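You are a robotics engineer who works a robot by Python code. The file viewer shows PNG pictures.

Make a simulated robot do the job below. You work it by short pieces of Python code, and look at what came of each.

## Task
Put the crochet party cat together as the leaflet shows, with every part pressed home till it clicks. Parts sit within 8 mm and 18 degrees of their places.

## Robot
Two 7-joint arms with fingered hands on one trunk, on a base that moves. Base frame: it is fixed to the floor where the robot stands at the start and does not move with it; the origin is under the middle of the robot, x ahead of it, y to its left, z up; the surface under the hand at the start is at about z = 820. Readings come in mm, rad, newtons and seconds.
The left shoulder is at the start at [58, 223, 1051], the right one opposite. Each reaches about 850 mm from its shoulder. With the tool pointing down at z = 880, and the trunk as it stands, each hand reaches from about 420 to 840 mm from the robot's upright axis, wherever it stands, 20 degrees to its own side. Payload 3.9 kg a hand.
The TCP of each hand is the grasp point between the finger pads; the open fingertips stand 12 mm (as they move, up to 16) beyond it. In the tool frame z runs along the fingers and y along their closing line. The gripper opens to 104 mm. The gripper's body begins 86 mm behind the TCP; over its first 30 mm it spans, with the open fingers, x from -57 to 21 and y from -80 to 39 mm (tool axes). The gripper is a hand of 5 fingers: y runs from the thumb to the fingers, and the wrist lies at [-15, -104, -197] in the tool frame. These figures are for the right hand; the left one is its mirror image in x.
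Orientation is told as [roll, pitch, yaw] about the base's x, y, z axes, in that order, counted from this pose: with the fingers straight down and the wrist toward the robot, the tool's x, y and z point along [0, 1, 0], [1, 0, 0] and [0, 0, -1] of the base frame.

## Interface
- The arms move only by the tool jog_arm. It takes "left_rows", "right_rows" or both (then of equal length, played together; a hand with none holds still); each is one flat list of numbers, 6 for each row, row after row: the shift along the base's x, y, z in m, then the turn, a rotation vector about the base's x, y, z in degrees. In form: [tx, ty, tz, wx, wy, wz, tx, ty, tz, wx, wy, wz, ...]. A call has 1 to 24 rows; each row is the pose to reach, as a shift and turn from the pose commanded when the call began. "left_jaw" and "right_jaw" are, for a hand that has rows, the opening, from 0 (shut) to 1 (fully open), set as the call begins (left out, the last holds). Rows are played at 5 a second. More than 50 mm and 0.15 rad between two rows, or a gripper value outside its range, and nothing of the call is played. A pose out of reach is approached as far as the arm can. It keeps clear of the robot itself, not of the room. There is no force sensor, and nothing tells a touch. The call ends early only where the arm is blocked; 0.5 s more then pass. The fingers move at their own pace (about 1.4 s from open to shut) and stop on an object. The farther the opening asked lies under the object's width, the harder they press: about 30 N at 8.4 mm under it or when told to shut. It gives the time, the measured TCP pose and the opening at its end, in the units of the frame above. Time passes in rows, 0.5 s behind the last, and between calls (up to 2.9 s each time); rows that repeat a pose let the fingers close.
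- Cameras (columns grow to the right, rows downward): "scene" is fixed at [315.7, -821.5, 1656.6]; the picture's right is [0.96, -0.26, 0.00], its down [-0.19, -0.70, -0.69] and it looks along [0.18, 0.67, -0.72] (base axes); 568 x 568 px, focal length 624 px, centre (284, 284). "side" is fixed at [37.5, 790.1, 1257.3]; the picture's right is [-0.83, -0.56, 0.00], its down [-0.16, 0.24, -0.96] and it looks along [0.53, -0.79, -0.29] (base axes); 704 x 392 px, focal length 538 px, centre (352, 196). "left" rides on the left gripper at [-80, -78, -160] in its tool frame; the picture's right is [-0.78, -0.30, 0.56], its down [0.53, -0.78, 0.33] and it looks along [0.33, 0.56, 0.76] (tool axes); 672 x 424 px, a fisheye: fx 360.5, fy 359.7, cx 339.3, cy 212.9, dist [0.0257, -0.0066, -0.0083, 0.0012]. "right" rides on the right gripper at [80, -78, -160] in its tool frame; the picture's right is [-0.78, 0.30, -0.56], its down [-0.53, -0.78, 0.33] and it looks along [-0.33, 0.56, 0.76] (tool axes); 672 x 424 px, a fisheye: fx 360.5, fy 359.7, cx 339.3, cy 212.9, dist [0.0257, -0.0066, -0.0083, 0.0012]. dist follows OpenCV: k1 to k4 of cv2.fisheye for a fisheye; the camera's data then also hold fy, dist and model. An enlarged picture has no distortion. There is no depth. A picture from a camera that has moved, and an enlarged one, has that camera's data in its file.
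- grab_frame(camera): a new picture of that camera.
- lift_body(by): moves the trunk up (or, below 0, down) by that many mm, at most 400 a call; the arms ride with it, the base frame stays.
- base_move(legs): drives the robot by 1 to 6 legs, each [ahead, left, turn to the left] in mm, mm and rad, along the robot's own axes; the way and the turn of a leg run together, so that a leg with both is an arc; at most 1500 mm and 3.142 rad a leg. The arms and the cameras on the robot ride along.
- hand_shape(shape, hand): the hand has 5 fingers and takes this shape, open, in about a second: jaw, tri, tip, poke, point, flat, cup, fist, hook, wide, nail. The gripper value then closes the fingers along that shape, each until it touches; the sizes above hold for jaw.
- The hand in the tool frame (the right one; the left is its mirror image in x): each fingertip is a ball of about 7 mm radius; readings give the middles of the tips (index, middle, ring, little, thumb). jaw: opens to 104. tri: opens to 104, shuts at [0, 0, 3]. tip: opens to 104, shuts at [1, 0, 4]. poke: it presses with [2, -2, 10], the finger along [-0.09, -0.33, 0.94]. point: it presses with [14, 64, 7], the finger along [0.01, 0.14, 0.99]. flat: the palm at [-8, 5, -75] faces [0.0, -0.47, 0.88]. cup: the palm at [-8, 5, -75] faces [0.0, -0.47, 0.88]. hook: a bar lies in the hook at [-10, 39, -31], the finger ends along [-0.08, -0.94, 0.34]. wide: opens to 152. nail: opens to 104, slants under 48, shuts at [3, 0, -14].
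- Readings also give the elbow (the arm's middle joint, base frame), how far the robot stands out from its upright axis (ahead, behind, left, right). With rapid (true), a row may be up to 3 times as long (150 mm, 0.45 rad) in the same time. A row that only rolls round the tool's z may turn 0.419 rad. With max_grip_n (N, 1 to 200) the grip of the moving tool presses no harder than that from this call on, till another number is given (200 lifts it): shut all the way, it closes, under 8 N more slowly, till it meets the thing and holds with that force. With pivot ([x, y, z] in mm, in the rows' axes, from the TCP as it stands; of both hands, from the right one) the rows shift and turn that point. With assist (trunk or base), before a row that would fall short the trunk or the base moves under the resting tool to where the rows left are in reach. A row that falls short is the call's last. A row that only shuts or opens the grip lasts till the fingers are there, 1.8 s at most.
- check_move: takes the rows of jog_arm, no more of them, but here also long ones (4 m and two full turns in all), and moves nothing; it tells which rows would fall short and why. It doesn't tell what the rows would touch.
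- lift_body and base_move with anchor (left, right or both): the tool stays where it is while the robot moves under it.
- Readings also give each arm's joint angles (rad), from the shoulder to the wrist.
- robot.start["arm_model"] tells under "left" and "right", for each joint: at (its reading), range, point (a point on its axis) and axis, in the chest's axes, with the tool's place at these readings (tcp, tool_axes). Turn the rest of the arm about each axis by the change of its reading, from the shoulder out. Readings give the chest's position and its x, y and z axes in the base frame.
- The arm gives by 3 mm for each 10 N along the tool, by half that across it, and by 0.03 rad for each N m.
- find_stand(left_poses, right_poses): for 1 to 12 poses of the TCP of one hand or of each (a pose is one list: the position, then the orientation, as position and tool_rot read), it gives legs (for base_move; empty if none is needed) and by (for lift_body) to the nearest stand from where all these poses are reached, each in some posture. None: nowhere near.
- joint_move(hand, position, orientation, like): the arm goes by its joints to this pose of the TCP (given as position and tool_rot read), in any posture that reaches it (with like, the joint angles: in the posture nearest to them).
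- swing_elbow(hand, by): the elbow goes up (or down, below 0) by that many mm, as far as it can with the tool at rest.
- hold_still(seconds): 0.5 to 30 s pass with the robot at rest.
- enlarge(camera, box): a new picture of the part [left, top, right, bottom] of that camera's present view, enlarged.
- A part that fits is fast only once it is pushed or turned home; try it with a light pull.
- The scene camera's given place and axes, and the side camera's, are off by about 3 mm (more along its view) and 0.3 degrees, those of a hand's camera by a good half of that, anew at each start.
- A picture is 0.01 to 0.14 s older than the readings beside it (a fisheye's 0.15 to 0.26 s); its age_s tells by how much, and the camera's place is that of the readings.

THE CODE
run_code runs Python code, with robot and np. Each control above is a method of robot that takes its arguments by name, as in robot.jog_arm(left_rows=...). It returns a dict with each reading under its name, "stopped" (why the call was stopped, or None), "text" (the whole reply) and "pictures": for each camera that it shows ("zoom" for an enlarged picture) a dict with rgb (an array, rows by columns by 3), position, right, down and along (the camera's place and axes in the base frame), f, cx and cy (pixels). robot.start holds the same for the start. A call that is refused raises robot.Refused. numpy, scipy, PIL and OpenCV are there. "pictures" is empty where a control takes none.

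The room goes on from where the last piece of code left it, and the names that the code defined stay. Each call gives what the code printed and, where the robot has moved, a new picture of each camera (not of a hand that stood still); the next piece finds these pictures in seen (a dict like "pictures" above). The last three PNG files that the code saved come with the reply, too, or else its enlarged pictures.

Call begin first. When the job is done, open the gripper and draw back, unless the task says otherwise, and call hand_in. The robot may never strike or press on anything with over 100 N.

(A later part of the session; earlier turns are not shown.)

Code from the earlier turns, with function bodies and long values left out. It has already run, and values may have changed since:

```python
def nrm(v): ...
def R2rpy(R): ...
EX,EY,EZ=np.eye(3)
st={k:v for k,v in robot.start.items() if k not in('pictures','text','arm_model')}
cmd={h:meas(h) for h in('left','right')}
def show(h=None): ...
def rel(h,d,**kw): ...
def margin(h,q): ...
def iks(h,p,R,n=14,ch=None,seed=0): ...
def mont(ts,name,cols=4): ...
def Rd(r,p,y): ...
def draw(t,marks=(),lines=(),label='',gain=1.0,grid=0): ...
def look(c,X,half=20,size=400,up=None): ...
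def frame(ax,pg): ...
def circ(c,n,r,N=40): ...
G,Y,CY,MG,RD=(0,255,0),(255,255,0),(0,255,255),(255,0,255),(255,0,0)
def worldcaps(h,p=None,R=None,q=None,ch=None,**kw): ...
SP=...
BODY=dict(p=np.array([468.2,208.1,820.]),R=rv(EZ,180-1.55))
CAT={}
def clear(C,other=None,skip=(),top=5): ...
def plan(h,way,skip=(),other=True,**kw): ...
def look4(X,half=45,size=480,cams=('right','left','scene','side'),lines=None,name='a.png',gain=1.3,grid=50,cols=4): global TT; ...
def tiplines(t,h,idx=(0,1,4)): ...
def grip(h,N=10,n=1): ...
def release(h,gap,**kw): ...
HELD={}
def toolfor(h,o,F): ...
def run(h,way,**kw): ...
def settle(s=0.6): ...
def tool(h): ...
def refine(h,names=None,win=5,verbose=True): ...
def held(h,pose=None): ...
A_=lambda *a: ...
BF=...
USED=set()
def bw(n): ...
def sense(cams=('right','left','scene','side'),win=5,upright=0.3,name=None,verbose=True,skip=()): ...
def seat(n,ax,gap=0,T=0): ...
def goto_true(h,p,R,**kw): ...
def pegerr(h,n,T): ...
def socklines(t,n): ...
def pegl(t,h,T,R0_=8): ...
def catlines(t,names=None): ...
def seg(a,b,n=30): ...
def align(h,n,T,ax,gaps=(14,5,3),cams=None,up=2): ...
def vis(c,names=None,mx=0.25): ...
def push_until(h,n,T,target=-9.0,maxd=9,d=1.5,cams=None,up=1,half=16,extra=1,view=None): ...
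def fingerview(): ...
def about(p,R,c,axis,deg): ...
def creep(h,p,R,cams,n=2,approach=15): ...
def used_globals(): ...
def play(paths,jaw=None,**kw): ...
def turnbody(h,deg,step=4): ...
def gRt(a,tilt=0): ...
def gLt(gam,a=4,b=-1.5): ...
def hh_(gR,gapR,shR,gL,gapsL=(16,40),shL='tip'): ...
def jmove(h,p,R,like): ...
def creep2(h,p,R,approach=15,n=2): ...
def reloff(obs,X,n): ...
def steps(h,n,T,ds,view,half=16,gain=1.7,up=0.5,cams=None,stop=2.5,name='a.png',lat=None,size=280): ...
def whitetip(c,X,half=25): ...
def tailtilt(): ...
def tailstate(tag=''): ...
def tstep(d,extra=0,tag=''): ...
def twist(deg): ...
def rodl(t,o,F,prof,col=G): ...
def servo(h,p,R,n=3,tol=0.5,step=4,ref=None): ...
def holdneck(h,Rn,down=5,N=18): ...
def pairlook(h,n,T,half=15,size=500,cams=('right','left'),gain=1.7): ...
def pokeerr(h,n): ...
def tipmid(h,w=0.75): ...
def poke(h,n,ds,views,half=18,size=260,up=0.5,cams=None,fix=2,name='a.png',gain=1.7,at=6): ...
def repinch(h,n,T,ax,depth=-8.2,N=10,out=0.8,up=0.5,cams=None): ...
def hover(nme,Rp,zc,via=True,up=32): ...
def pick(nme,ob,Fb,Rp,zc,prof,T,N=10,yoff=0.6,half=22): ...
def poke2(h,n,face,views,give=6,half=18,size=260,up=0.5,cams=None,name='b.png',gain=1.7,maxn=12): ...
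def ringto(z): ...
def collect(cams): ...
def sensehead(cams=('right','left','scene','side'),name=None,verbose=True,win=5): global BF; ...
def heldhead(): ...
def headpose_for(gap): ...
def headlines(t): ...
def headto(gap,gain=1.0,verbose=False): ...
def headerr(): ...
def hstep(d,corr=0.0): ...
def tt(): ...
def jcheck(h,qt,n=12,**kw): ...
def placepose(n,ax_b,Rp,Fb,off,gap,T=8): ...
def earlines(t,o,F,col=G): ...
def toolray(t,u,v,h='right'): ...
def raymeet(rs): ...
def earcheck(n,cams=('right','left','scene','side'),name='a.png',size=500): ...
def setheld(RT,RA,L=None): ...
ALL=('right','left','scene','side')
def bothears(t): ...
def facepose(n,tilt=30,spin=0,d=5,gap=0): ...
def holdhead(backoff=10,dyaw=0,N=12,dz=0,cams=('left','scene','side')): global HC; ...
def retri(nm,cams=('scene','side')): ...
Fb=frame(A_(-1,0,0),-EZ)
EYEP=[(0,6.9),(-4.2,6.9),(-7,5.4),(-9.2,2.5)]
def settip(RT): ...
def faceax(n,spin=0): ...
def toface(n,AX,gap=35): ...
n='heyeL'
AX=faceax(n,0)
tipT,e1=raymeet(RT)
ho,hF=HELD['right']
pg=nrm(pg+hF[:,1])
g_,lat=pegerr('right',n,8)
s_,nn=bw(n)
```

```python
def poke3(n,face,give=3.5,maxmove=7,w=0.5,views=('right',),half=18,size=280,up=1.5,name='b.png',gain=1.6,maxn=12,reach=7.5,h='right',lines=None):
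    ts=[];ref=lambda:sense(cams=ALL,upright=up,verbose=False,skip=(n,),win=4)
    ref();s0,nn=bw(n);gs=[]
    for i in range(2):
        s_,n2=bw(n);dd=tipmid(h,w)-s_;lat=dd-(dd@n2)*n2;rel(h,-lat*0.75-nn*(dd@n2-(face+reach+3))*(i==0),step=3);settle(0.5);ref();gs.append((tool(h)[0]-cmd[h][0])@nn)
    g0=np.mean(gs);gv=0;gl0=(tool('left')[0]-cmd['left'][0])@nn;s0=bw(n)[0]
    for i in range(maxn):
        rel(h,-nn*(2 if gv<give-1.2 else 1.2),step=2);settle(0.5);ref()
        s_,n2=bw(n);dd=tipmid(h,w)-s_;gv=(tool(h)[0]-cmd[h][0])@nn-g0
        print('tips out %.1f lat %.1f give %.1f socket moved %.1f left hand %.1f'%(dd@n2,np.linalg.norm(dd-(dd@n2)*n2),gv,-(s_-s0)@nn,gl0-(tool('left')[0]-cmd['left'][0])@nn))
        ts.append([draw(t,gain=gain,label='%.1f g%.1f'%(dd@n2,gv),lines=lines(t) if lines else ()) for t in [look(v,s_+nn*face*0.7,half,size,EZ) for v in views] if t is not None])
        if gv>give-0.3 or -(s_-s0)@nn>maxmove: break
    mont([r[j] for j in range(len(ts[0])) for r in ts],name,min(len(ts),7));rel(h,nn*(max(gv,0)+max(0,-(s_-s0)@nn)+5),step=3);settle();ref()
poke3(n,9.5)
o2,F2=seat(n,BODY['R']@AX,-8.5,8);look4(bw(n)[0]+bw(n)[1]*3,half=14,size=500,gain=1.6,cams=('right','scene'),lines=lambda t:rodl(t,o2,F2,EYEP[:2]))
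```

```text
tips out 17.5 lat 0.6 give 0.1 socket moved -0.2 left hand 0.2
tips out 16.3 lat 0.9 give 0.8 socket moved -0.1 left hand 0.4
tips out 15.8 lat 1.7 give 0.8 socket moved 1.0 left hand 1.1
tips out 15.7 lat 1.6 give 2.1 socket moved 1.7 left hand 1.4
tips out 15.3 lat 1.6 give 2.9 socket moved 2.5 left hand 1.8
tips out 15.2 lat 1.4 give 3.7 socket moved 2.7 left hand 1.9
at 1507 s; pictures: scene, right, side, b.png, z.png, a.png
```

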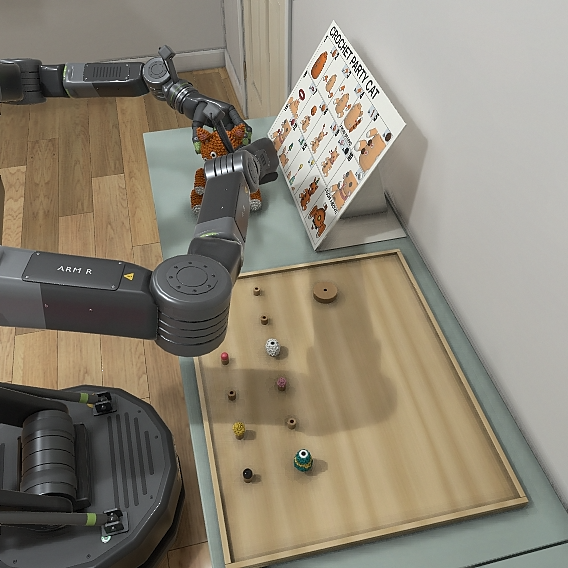

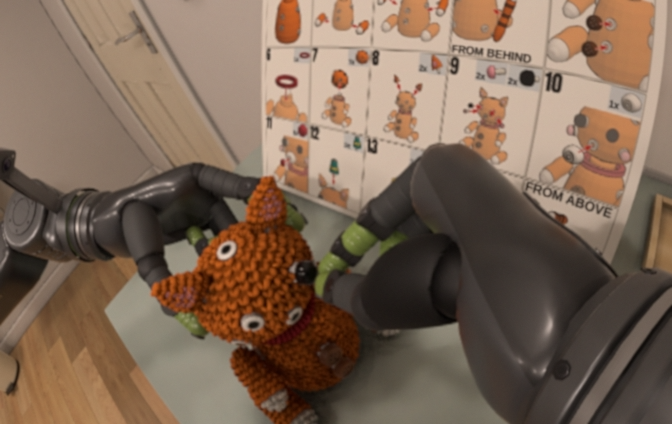

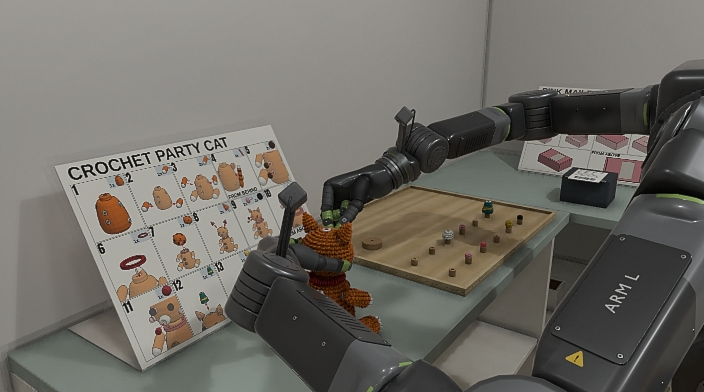

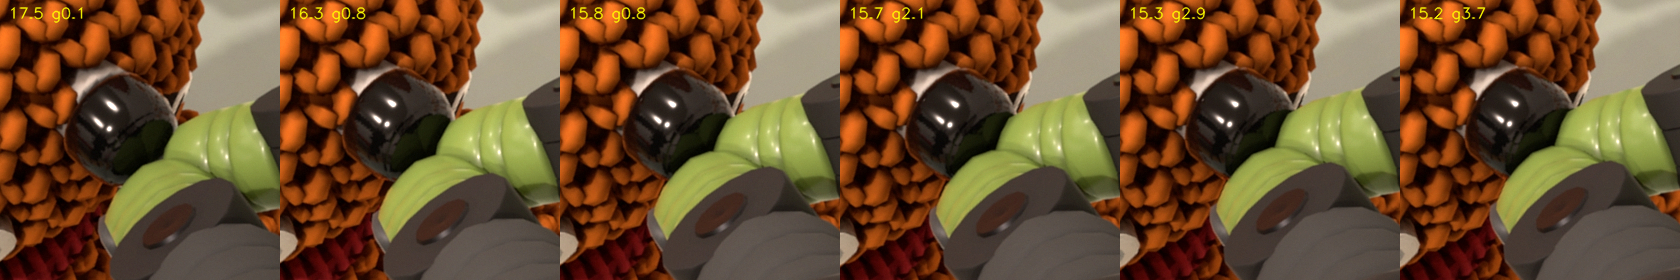

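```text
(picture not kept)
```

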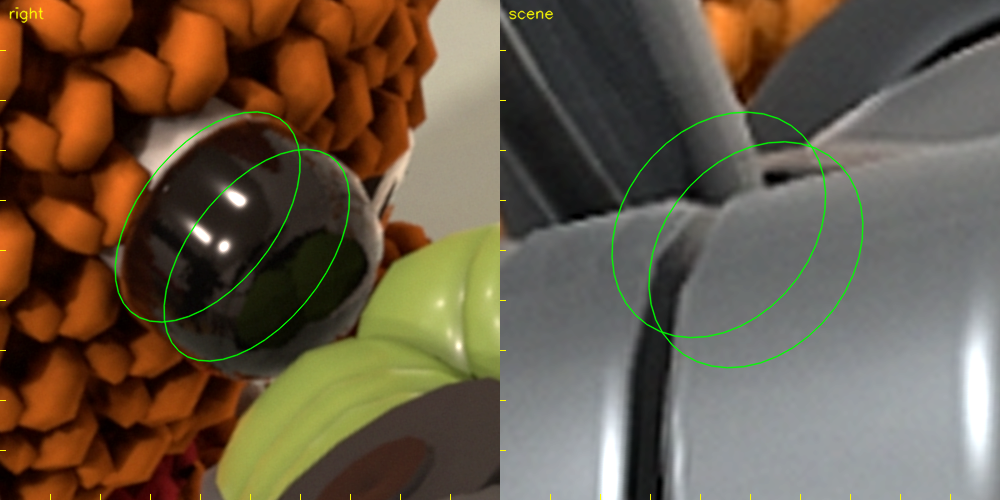

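```python
def pulltest(n,AX,depth=-6.0,N=6,open_=22,ds=(-1.5,-1.5,-1.5,-1.5),half=15):
    release('right',open_);settle()
    ref=lambda:sense(cams=ALL,upright=1.5,verbose=False,skip=(n,),win=4)
    ref();p,R=toolfor('right',*seat(n,BODY['R']@AX,depth,8));nn=bw(n)[1]
    goto_true('right',p+nn*6,R,step=5);settle();ref();p,R=toolfor('right',*seat(n,BODY['R']@AX,depth,8));servo('right',p,R,n=1,ref=ref);grip('right',4);grip('right',N);settle();ref()
    steps('right',n,8,[0]+list(ds),('right',),half=half,cams=ALL,up=1.5,gain=1.6,size=380)
pulltest(n,AX)
```

```text
final err [ 0.25 -0.61  0.47]
right gap 9.3 [[0.7, 11.3, 3.9], [-7.4, -3.6, -55.1], [-24.8, -5.2, -61.7], [-37.2, -6.0, -68.2], [-0.4, -13.4, 1.4]]
right gap 9.8 [[1.4, 10.2, 4.2], [-7.6, -1.6, -58.1], [-25.9, -4.6, -64.9], [-36.9, -5.0, -70.0], [-0.4, -13.4, 1.4]]
cmd -5.3 gap -5.49 socket moved -0.14 hand lag -0.07 grip 9.8
cmd -3.8 gap -5.51 socket moved -0.65 hand lag -1.08 grip 9.7
cmd -2.3 gap -4.61 socket moved 0.06 hand lag -2.39 grip 9.7
cmd -0.8 gap -3.15 socket moved -0.84 hand lag -1.52 grip 9.5
cmd 0.7 gap 1.94 socket moved 1.56 hand lag -0.34 grip 4.8
at 1521 s; pictures: scene, right, side, z.png, a.png
```

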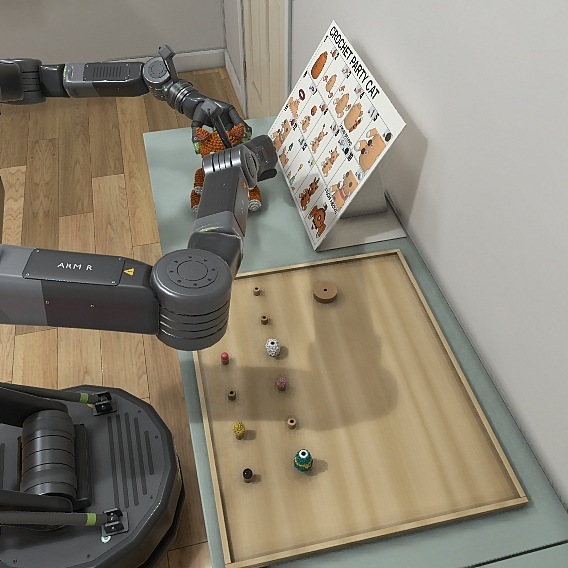

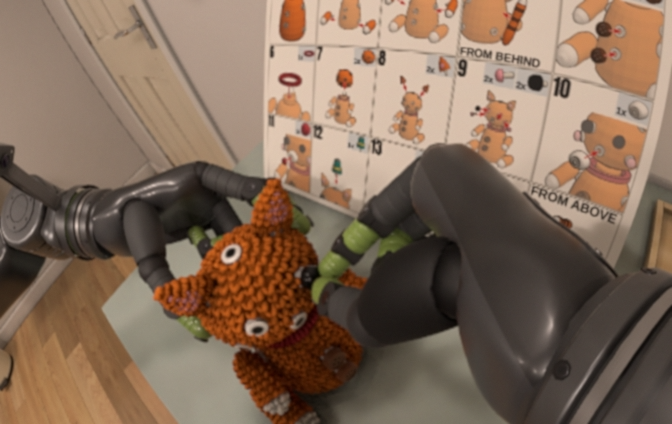

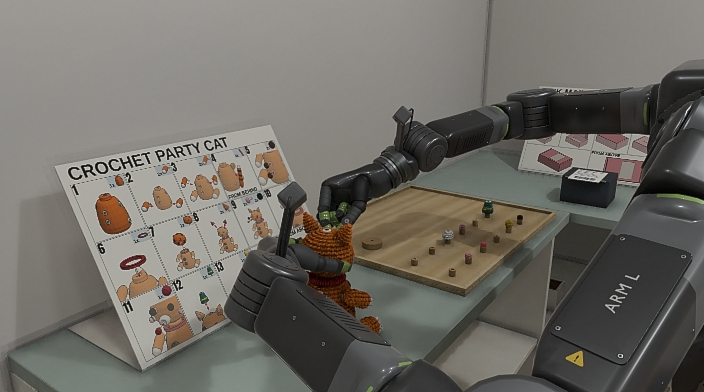

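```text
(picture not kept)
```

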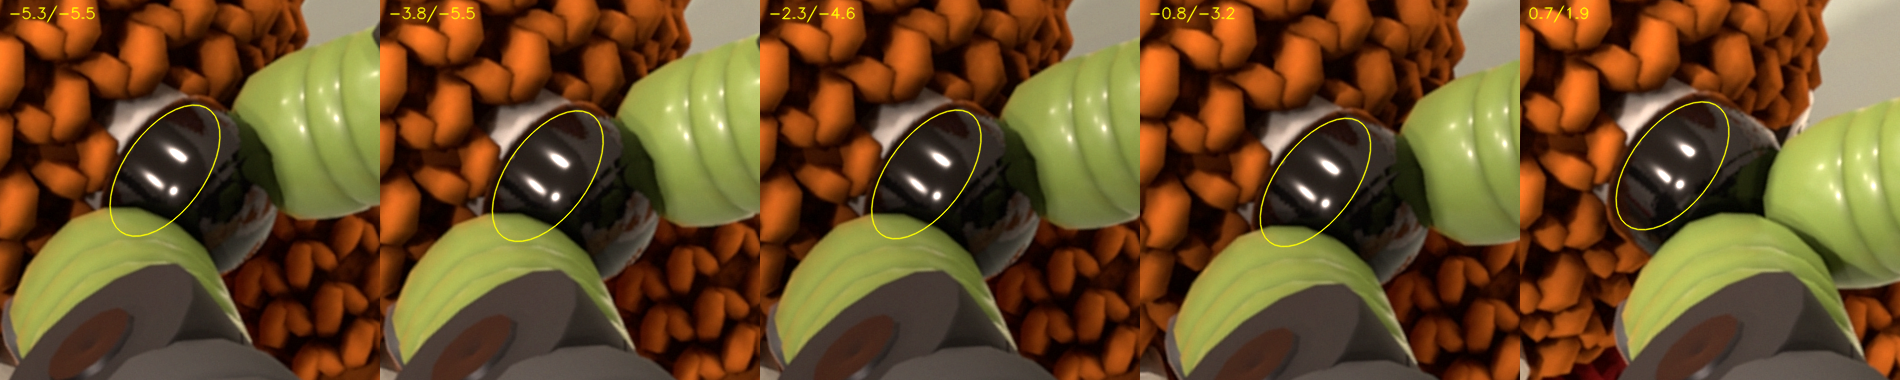

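```python
def done(n,name,r=7,d=4):
    USED.add(n);s_,nn_=BF[n];CAT[name]=[(s_+nn_*d,s_+nn_*(d+0.1),r)]
def leaveface(n,nme,Rp,zc=846,up=30,gap=26):
    release('right',gap);nn=bw(n)[1];rel('right',nn*15,step=8)
    pp=A_(*SP[nme][:2],zc)-3.7*Rp[:,2];c0,Ra=cmd['right'];yw=np.degrees(R2rpy(Ra))[2]
    way=[(c0+nn*55+[0,0,10],Ra),([0.5*(c0[0]+pp[0])+15,-40 if pp[1]>-200 else -100,985],Rd(10,0,yw*0.4)),(pp+[0,0,90],Rp),(pp+[0,0,up],Rp)]
    plan('right',way);run('right',way);settle();refine('right')
done(n,'eyeL');Rp=Rd(-30,0,0)
SP['chk1']=SP['chk1']+[-1.2,-0.3,0]
leaveface(n,'chk1',Rp)
ob=A_(*SP['chk1'][:2],841.0)
look4(ob+[0,0,3],half=14,size=500,cams=ALL,gain=1.6,lines=lambda t:[(circ(ob,EZ,6.35),G),(circ(A_(*ob[:2],828),EZ,6.35),CY)])
```

```text
right [517.58  96.94 983.76] ik True mg 0.81 [(32.7, 'cat_eyeL', 't4'), (41.2, 'cat_head', 't4'), (52.8, 'cat_earL', 't0'), (59.0, 'OTHER', 't0')]
right [459.82 -40.   985.  ] ik True mg 0.44 [(85.6, 'cat_eyeL', 't0'), (95.8, 'cat_head', 't0'), (109.3, 'cat_earL', 't0'), (118.1, 'cat_armL', 't0')]
right [ 389.64 -137.49  939.2 ] ik True mg 0.26 [(78.4, 'chk1', 't0'), (90.0, 'rim', 't4'), (100.7, 'nose', 't4'), (102.4, 'tray', 't4')]
right [ 389.64 -137.49  879.2 ] ik True mg 0.27 [(21.8, 'chk1', 't0'), (33.6, 'rim', 't4'), (42.4, 'tray', 't4'), (48.4, 'table', 't4')]
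every row is in reach
refine right ['muz'] dx [ 0.53 -0.    0.74 -0.3  -0.37  0.23] res [0.05]
at 1529 s; pictures: scene, right, side, a.png
```

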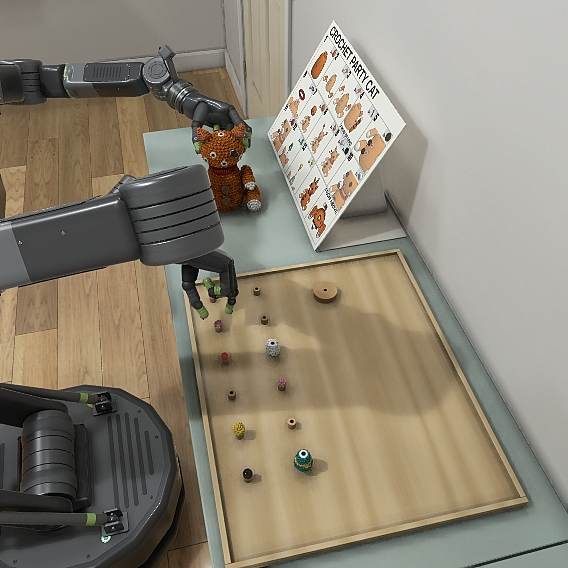

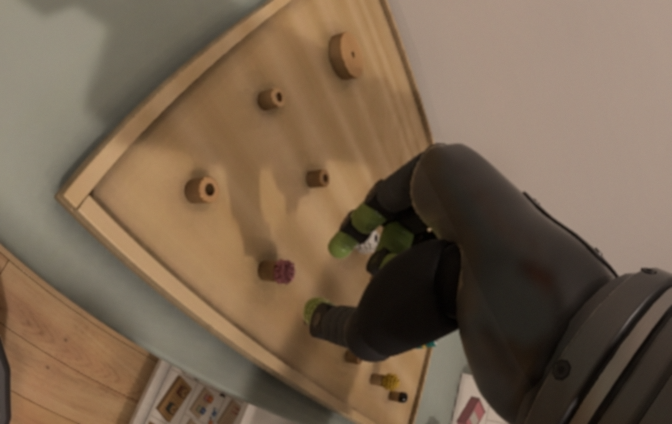

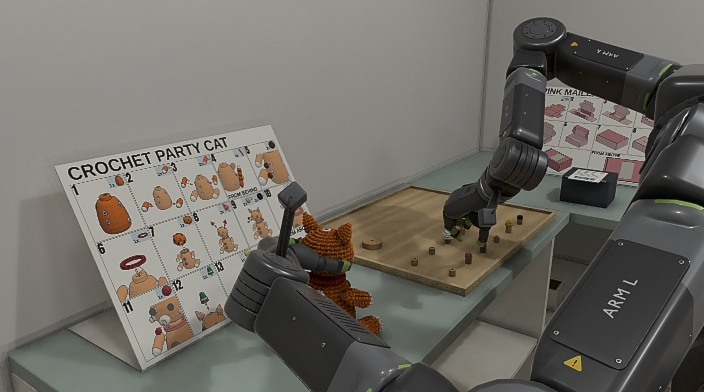

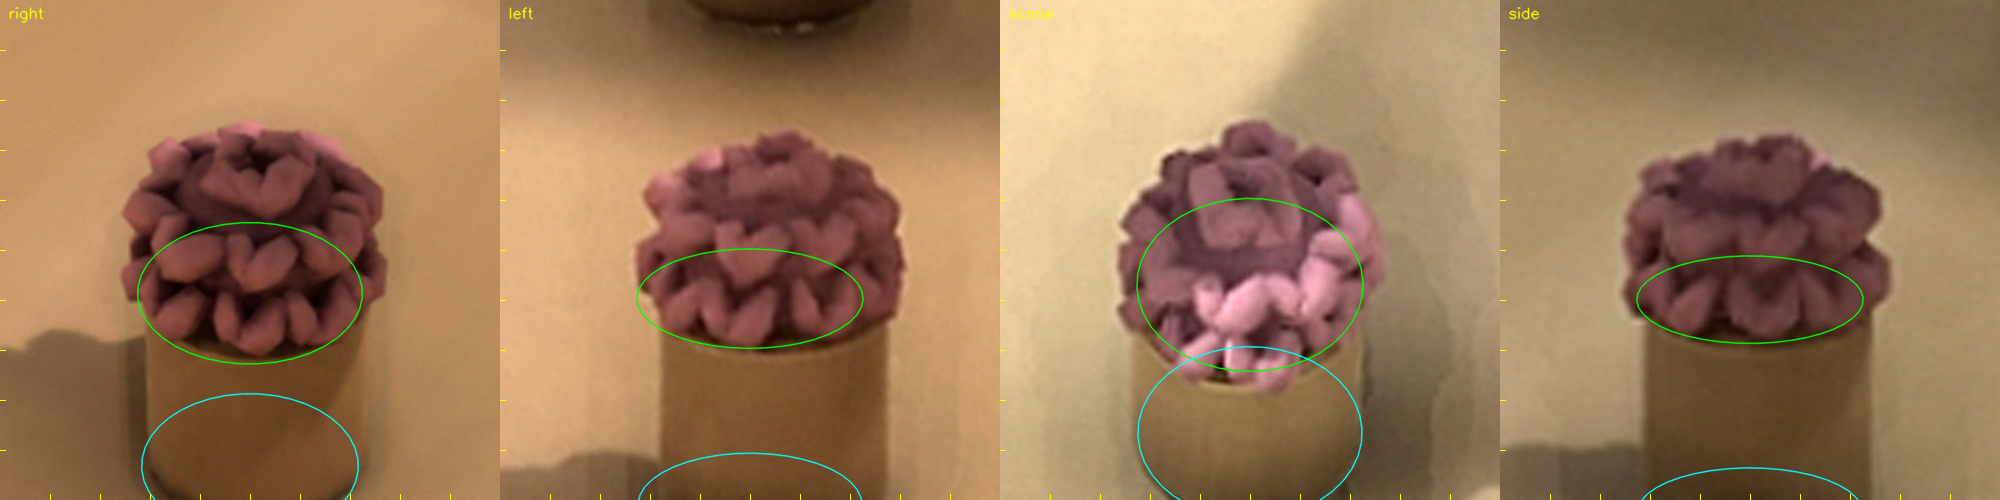

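```python
ob=A_(389.3,-139.7,840.8);CHKP=[(0,6.3),(-4.2,6.3),(-7.5,3)]
pick('chk1',ob,Fb,Rp,845.0,CHKP,8,N=5,yoff=0.8,half=18)
```

```text
final err [-0.27  0.23  0.48]
right gap 8.6 [[0.9, 11.1, 3.9], [-7.9, -3.2, -53.8], [-25.5, -7.1, -62.0], [-36.3, -7.0, -66.8], [0.5, -13.9, 3.9]]
right gap 9.9 [[0.9, 11.1, 3.9], [-8.1, -2.9, -55.7], [-25.2, -4.3, -63.1], [-36.8, -5.8, -69.1], [0.5, -13.9, 3.9]]
10.0 [[1.5, 10.5, 3.9], [-8.1, -2.9, -55.7], [-25.2, -4.3, -63.1], [-36.8, -5.8, -69.1], [0.7, -13.6, 3.0]]
at 1541 s; pictures: scene, right, side, b.png, a.png
```

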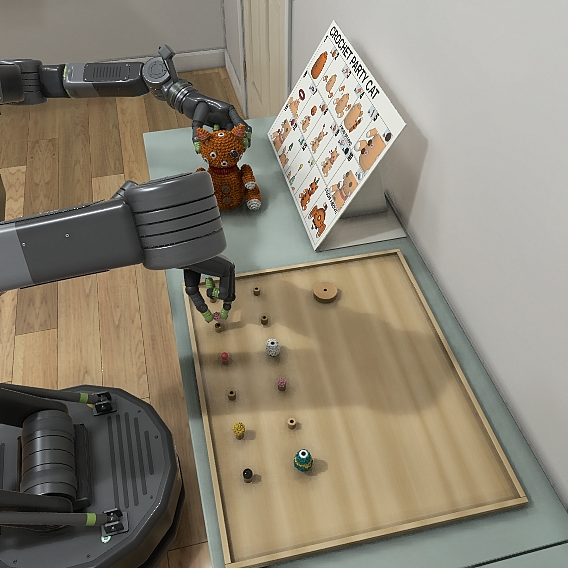

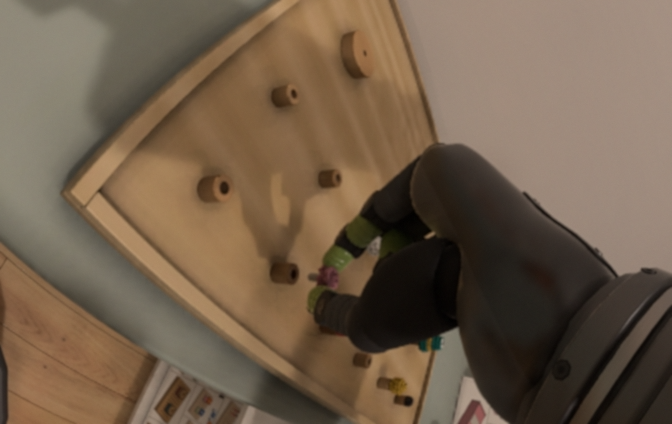

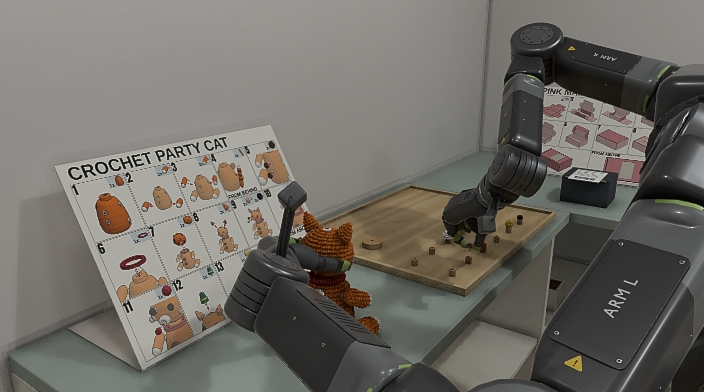

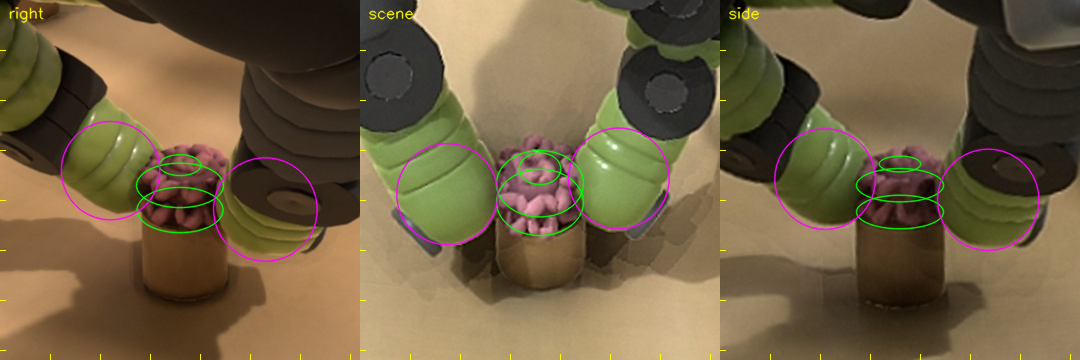

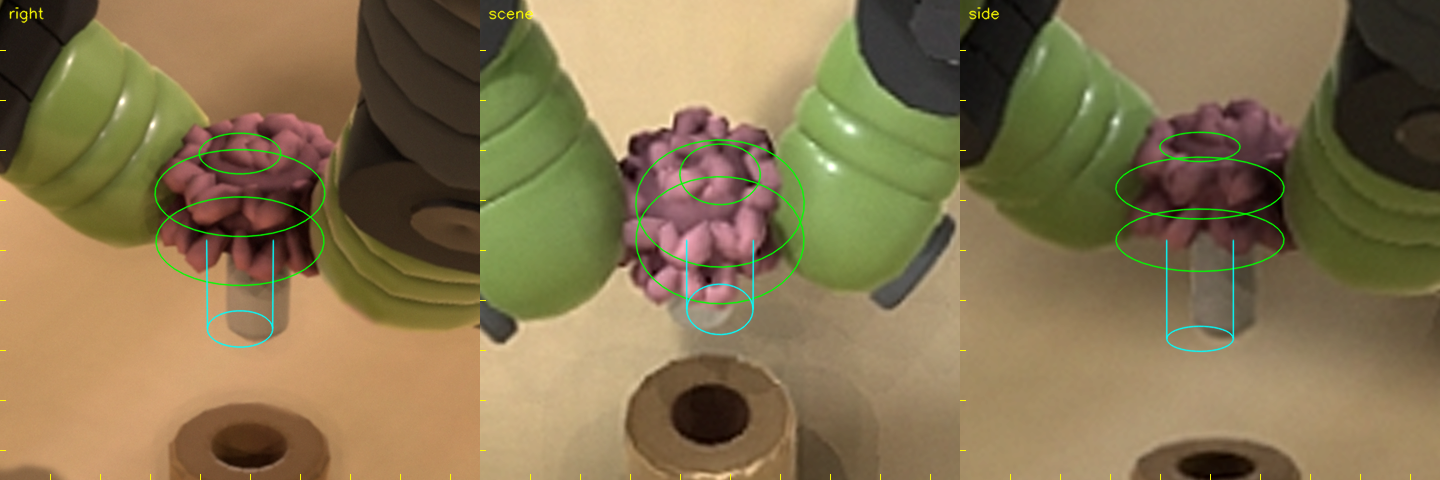

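```python
settip([toolray(TT['right'],257,322),toolray(TT['scene'],222,310),toolray(TT['side'],262,325)])
sense(cams=('left','scene','side'),upright=1.0)
n='hchkL'
for sp in (-30,-15,0,15):
    p,R=toolfor('right',*seat(n,BODY['R']@faceax(n,sp),-8,8));qs=[q for q in iks('right',p,R,n=6) if q[5]<0]
    print(sp,np.degrees(R2rpy(R)).round(),round(margin('right',qs[0]),2) if qs else None,clear(worldcaps('right',p,R,qs[0] if qs else None,gap=20,shape='tip'),worldcaps('left'),(),4))
AX=faceax(n,-10);way=toface(n,AX)
```

```text
tip [ 6.34 -1.95 13.51] was [ 7.28 -0.56 13.99] [0.26 0.08 0.24]
seen left:headtop scene:headtop scene:heyeR scene:hchkL scene:hchkR scene:hmuz side:headtop +2 static
body [472.79 212.91 821.44] rpy [ -0.62   2.39 -95.38] moved [0.61 1.02 0.87 1.24 0.23 0.34] {'left': [-0.71, 0.65, -1.01]}
-30 [ 71. -31.  38.] 0.3 [(-0.8, 'cat_head', 't4'), (3.5, 'OTHER', 't0'), (12.7, 'cat_eyeL', 't4'), (16.6, 'cat_ring', 't4')]
-15 [ 70. -17.  41.] 0.34 [(-1.4, 'cat_head', 't4'), (3.4, 'OTHER', 't0'), (8.8, 'cat_eyeL', 't4'), (19.8, 'cat_ring', 't4')]
0 [70. -2. 44.] 0.34 [(-1.9, 'cat_head', 't4'), (4.9, 'OTHER', 't0'), (5.1, 'cat_eyeL', 't4'), (23.4, 'cat_ring', 't4')]
15 [70. 13. 47.] 0.28 [(-2.4, 'cat_head', 't4'), (1.9, 'cat_eyeL', 't4'), (8.3, 'OTHER', 't0'), (21.4, 'cat_armL', 't0')]
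[541.66 151.39 935.9 ] [ 69.93 -11.66  42.34]
right [ 389.5  -137.49  928.91] ik True mg 0.26 [(45.9, 'rim', 't4'), (51.3, 'tray', 't0'), (57.3, 'table', 't0'), (66.2, 'nose', 't4')]
right [480.58 -40.   985.  ] ik True mg 0.28 [(96.4, 'rim', 't4'), (100.5, 'tray', 't0'), (106.5, 'table', 't0'), (109.1, 'nose', 't4')]
right [576.08 116.19 937.2 ] ik True mg 0.28 [(-4.9, 'leaflet', 'palm'), (76.1, 'cat_armL', 't4'), (79.1, 'rim', 'wr'), (83.9, 'cat_eyeL', 't4')]
right [541.66 151.39 935.9 ] ik True mg 0.39 [(10.1, 'leaflet', 'palm'), (39.0, 'cat_head', 't0'), (39.3, 'cat_eyeL', 't4'), (41.1, 'cat_armL', 't4')]
right [512.05 181.67 943.39] ik True mg 0.43 [(-3.1, 'cat_head', 't4'), (5.9, 'OTHER', 't0'), (7.0, 'cat_eyeL', 't4'), (21.8, 'cat_ring', 't4')]
every row is in reach
at 1541 s; pictures: scene, side, z.png
```

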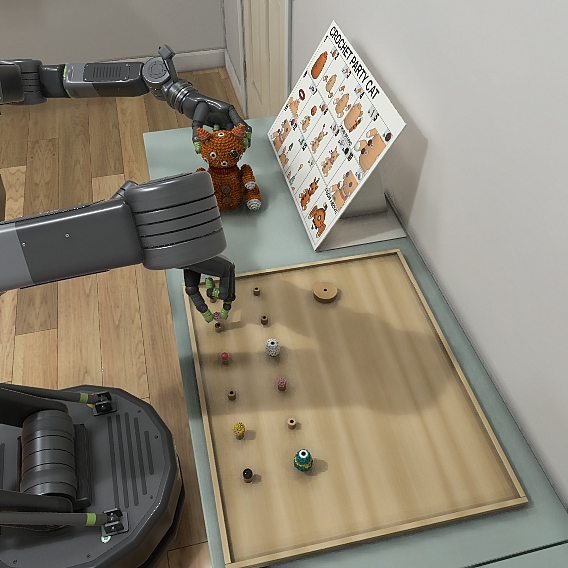

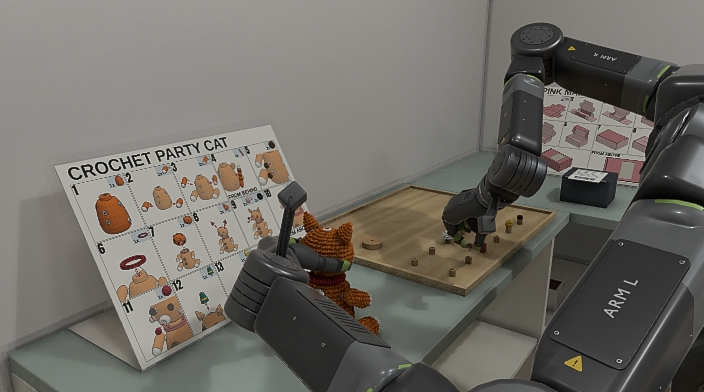

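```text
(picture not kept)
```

```python
release('left',98);settle();sense(cams=('left','scene','side'),upright=2)
holdhead(backoff=9,dyaw=8,dz=-2)
look4(BODY['p']+[0,0,90],half=110,size=600,cams=('scene','side','left'),lines=lambda t:catlines(t))
```

```text
seen left:headtop scene:headtop scene:heyeR scene:hchkL scene:hchkR scene:hmuz side:headtop +2 static
body [472.12 213.82 820.1 ] rpy [  0.04   0.42 -93.49] moved [-0.67  0.91 -1.34 -2.02 -0.5   1.88] {'left': [-0.76, 0.39, -1.36]}
err [-0.84 -0.21 -0.17]
left gap 85.6 [[-8.5, 53.3, 4.5], [8.9, 39.6, 4.4], [25.5, -6.0, -62.1], [35.9, -6.2, -68.0], [0.1, -50.2, 4.2]]
left gap 84.9 [[-8.3, 44.5, 7.0], [8.9, 39.6, 4.4], [26.2, -5.7, -64.0], [36.7, -5.6, -70.5], [0.6, -48.3, 3.6]]
seen left:headtop scene:headtop scene:heyeR scene:hchkL scene:hchkR scene:hmuz side:headtop +1 static
body [472.4  213.23 820.24] rpy [ -0.17   0.2  -94.07] moved [ 0.38  0.38  0.14  0.14  0.19 -0.56] {'left': [-2.12, 0.69, -1.08]}
at 1550 s; pictures: scene, left, side, z.png, a.png
```

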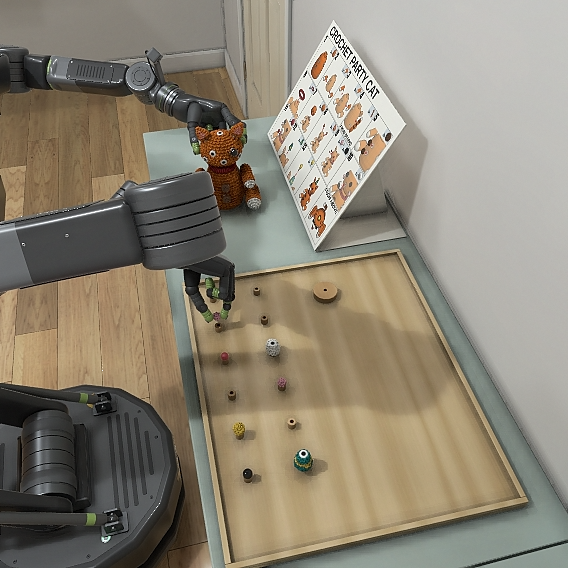

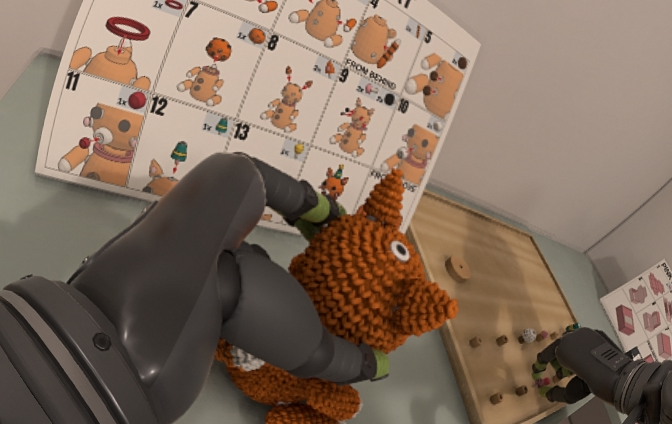

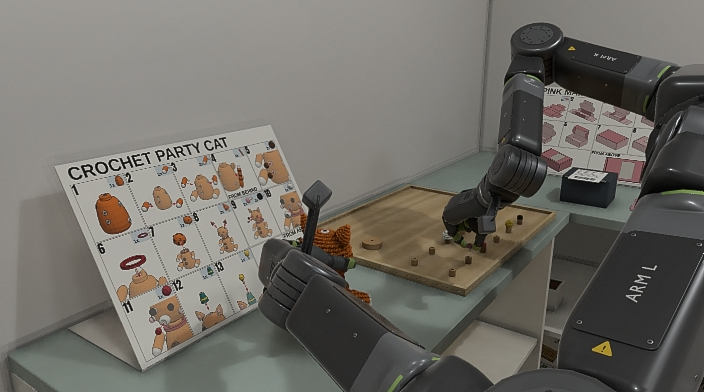

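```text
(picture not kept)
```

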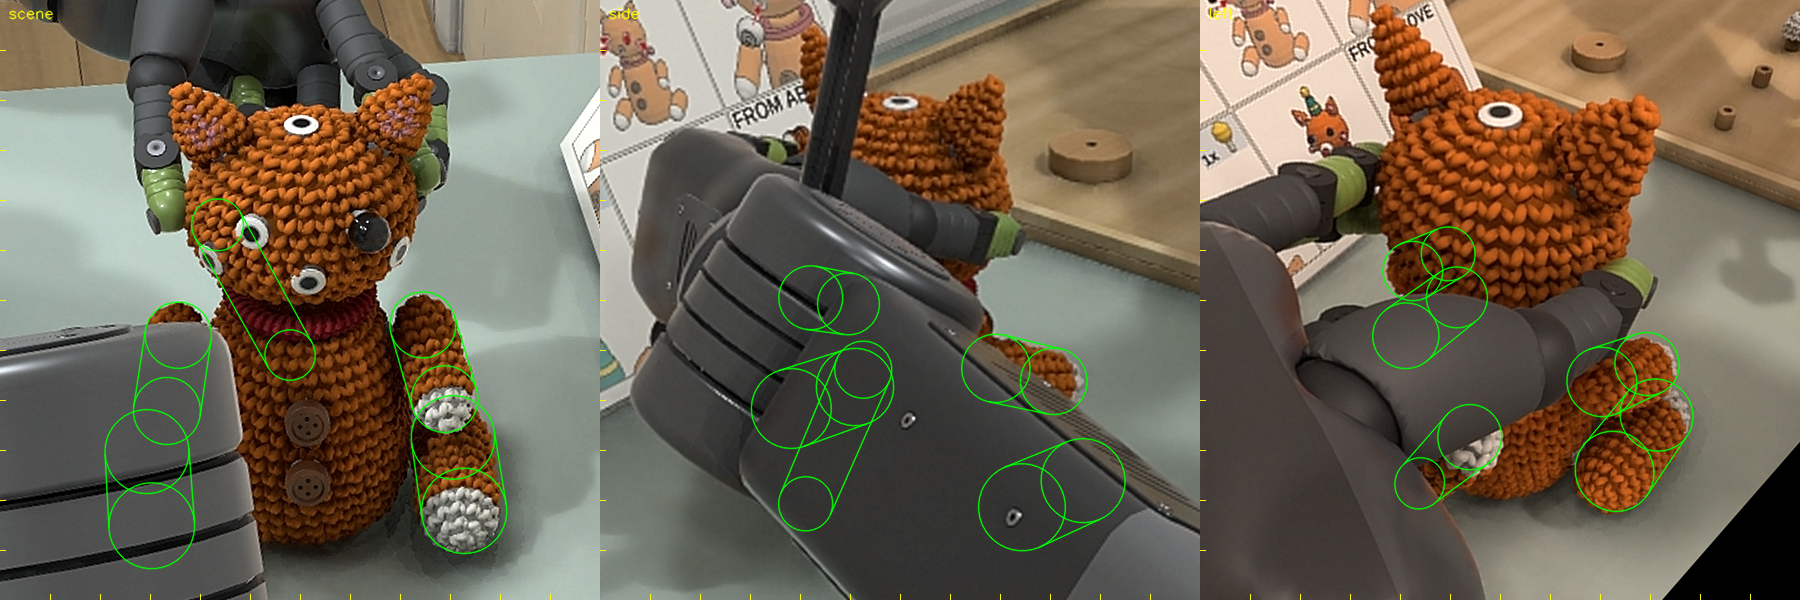

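```python
p_,R_=cmd['left'];plan('left',[about(p_,R_,BODY['p'],EZ,-22)],skip=('cat_head','cat_earL','cat_earR','cat_tail'))
turnbody('left',-22,step=3);sense(cams=('left','scene','side'),upright=1.0,win=7);sense(cams=('left','scene','side'),upright=1.0)
AX=faceax(n,-8);way=toface(n,AX,gap=30)
```

```text
left [479.74 225.37 952.45] ik True mg 0.67 [(22.7, 'cat_eyeL', 't0'), (24.9, 'cat_ring', 't1'), (26.4, 'cat_armL', 't1'), (29.0, 'body', 't1')]
every row is in reach
seen left:headtop scene:headtop scene:heyeR scene:hchkL scene:hmuz side:headtop side:hchkR +2 static
body [474.96 211.05 820.13] rpy [   0.18   -0.33 -115.89] moved [ 2.56 -2.19 -0.12 -0.63 -0.08  0.18] {'left': [0.13, 0.19, -1.02]}
seen left:headtop scene:headtop scene:heyeR scene:hchkL scene:hmuz side:headtop side:hchkR +2 static
body [474.85 211.17 820.13] rpy [   0.13   -0.31 -115.85] moved [-0.11  0.12  0.    0.04  0.04  0.04] {'left': [0.12, 0.22, -1.02]}
[516.93 139.61 938.62] [67.48 -8.17 22.58]
right [ 389.5  -137.49  928.91] ik True mg 0.26 [(45.9, 'rim', 't4'), (50.8, 'tray', 't0'), (56.8, 'table', 't0'), (66.2, 'nose', 't4')]
right [468.21 -40.   985.  ] ik True mg 0.28 [(95.4, 'rim', 't4'), (100.0, 'tray', 't0'), (106.0, 'table', 't0'), (109.2, 'nose', 't4')]
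right [536.78  94.21 941.93] ik True mg 0.52 [(53.3, 'leaflet', 'palm'), (73.3, 'cat_armL', 't4'), (79.2, 'cat_eyeL', 't4'), (81.9, 'cat_head', 't0')]
right [516.93 139.61 938.62] ik True mg 0.72 [(33.7, 'cat_head', 't0'), (34.6, 'cat_eyeL', 't4'), (40.0, 'cat_armL', 't4'), (43.4, 'OTHER', 't0')]
right [501.84 174.11 943.71] ik True mg 0.73 [(-3.1, 'cat_head', 't4'), (6.6, 'cat_eyeL', 't4'), (9.9, 'OTHER', 't0'), (22.2, 'cat_ring', 't4')]
every row is in reach
at 1553 s; pictures: scene, left, side, z.png
```

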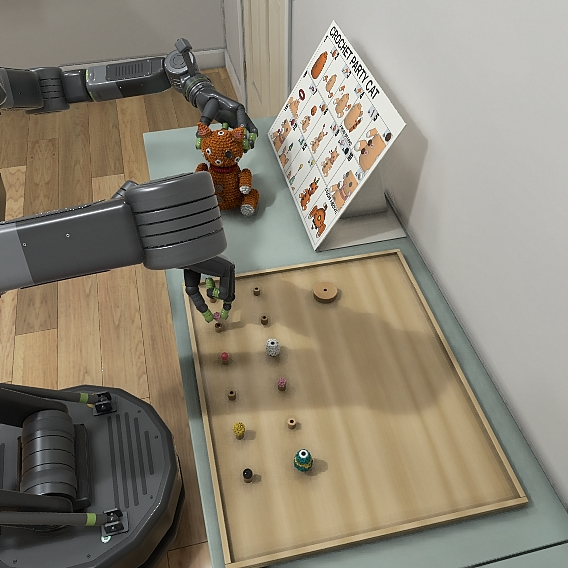

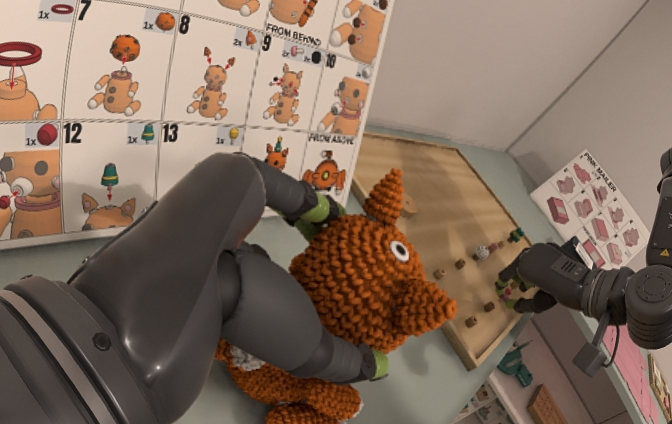

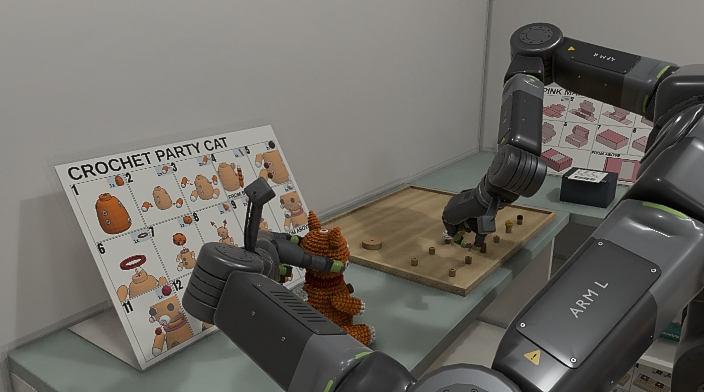

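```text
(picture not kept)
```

```python
run('right',way[:3],step=25,dstep=6);settle();sense(upright=1.0);show('right');print(st['right_finger_gap'],st['right_fingertips'][0],st['right_fingertips'][4])
o2,F2=held('right');look4(o2,half=16,size=500,gain=1.6,cams=ALL,lines=lambda t:pegl(t,'right',8,8)+rodl(t,o2,F2,CHKP[:1]))
```

```text
seen right:headtop right:heyeR right:hchkL right:hmuz left:headtop scene:headtop scene:heyeR scene:hchkL scene:hmuz side:headtop side:hchkR +2 static
body [477.45 212.25 820.93] rpy [   0.41    0.73 -116.84] moved [ 2.6   1.08  0.8   0.82 -0.71 -0.99] {'right': [1.53, -0.55, -1.17], 'left': [0.38, 0.12, -0.72]}
right p [537.6  94.8 940.1] err [ 0.82  0.59 -1.83] rerr [-0.13  0.35  0.16] gap 0.0 q [ 1.11  0.43 -1.22  1.39  2.1  -0.45  0.16]
0.0 [2.4, 3.9, 4.6] [-0.1, -7.2, 3.2]
at 1558 s; pictures: scene, right, side, z.png, a.png
```

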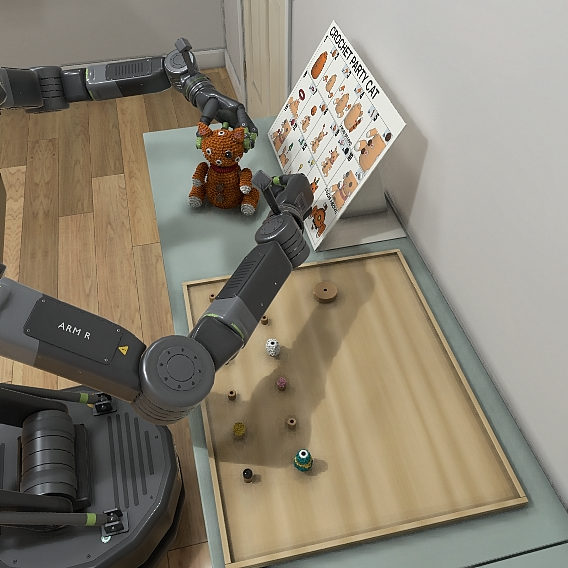

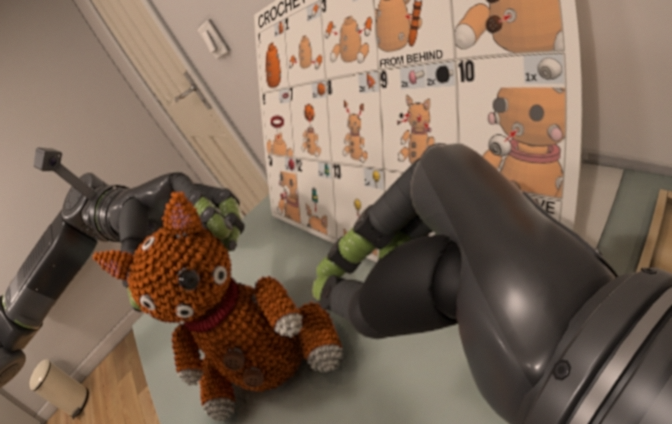

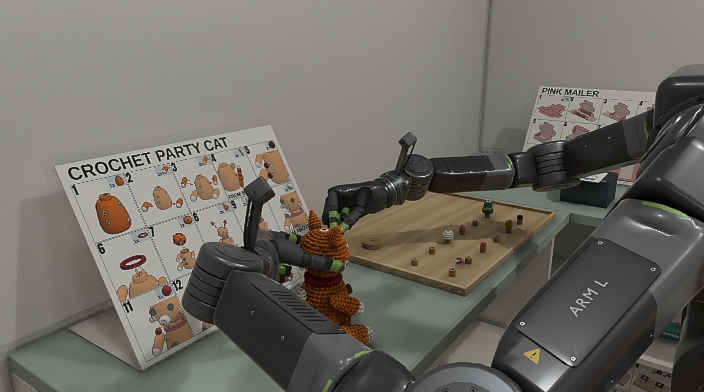

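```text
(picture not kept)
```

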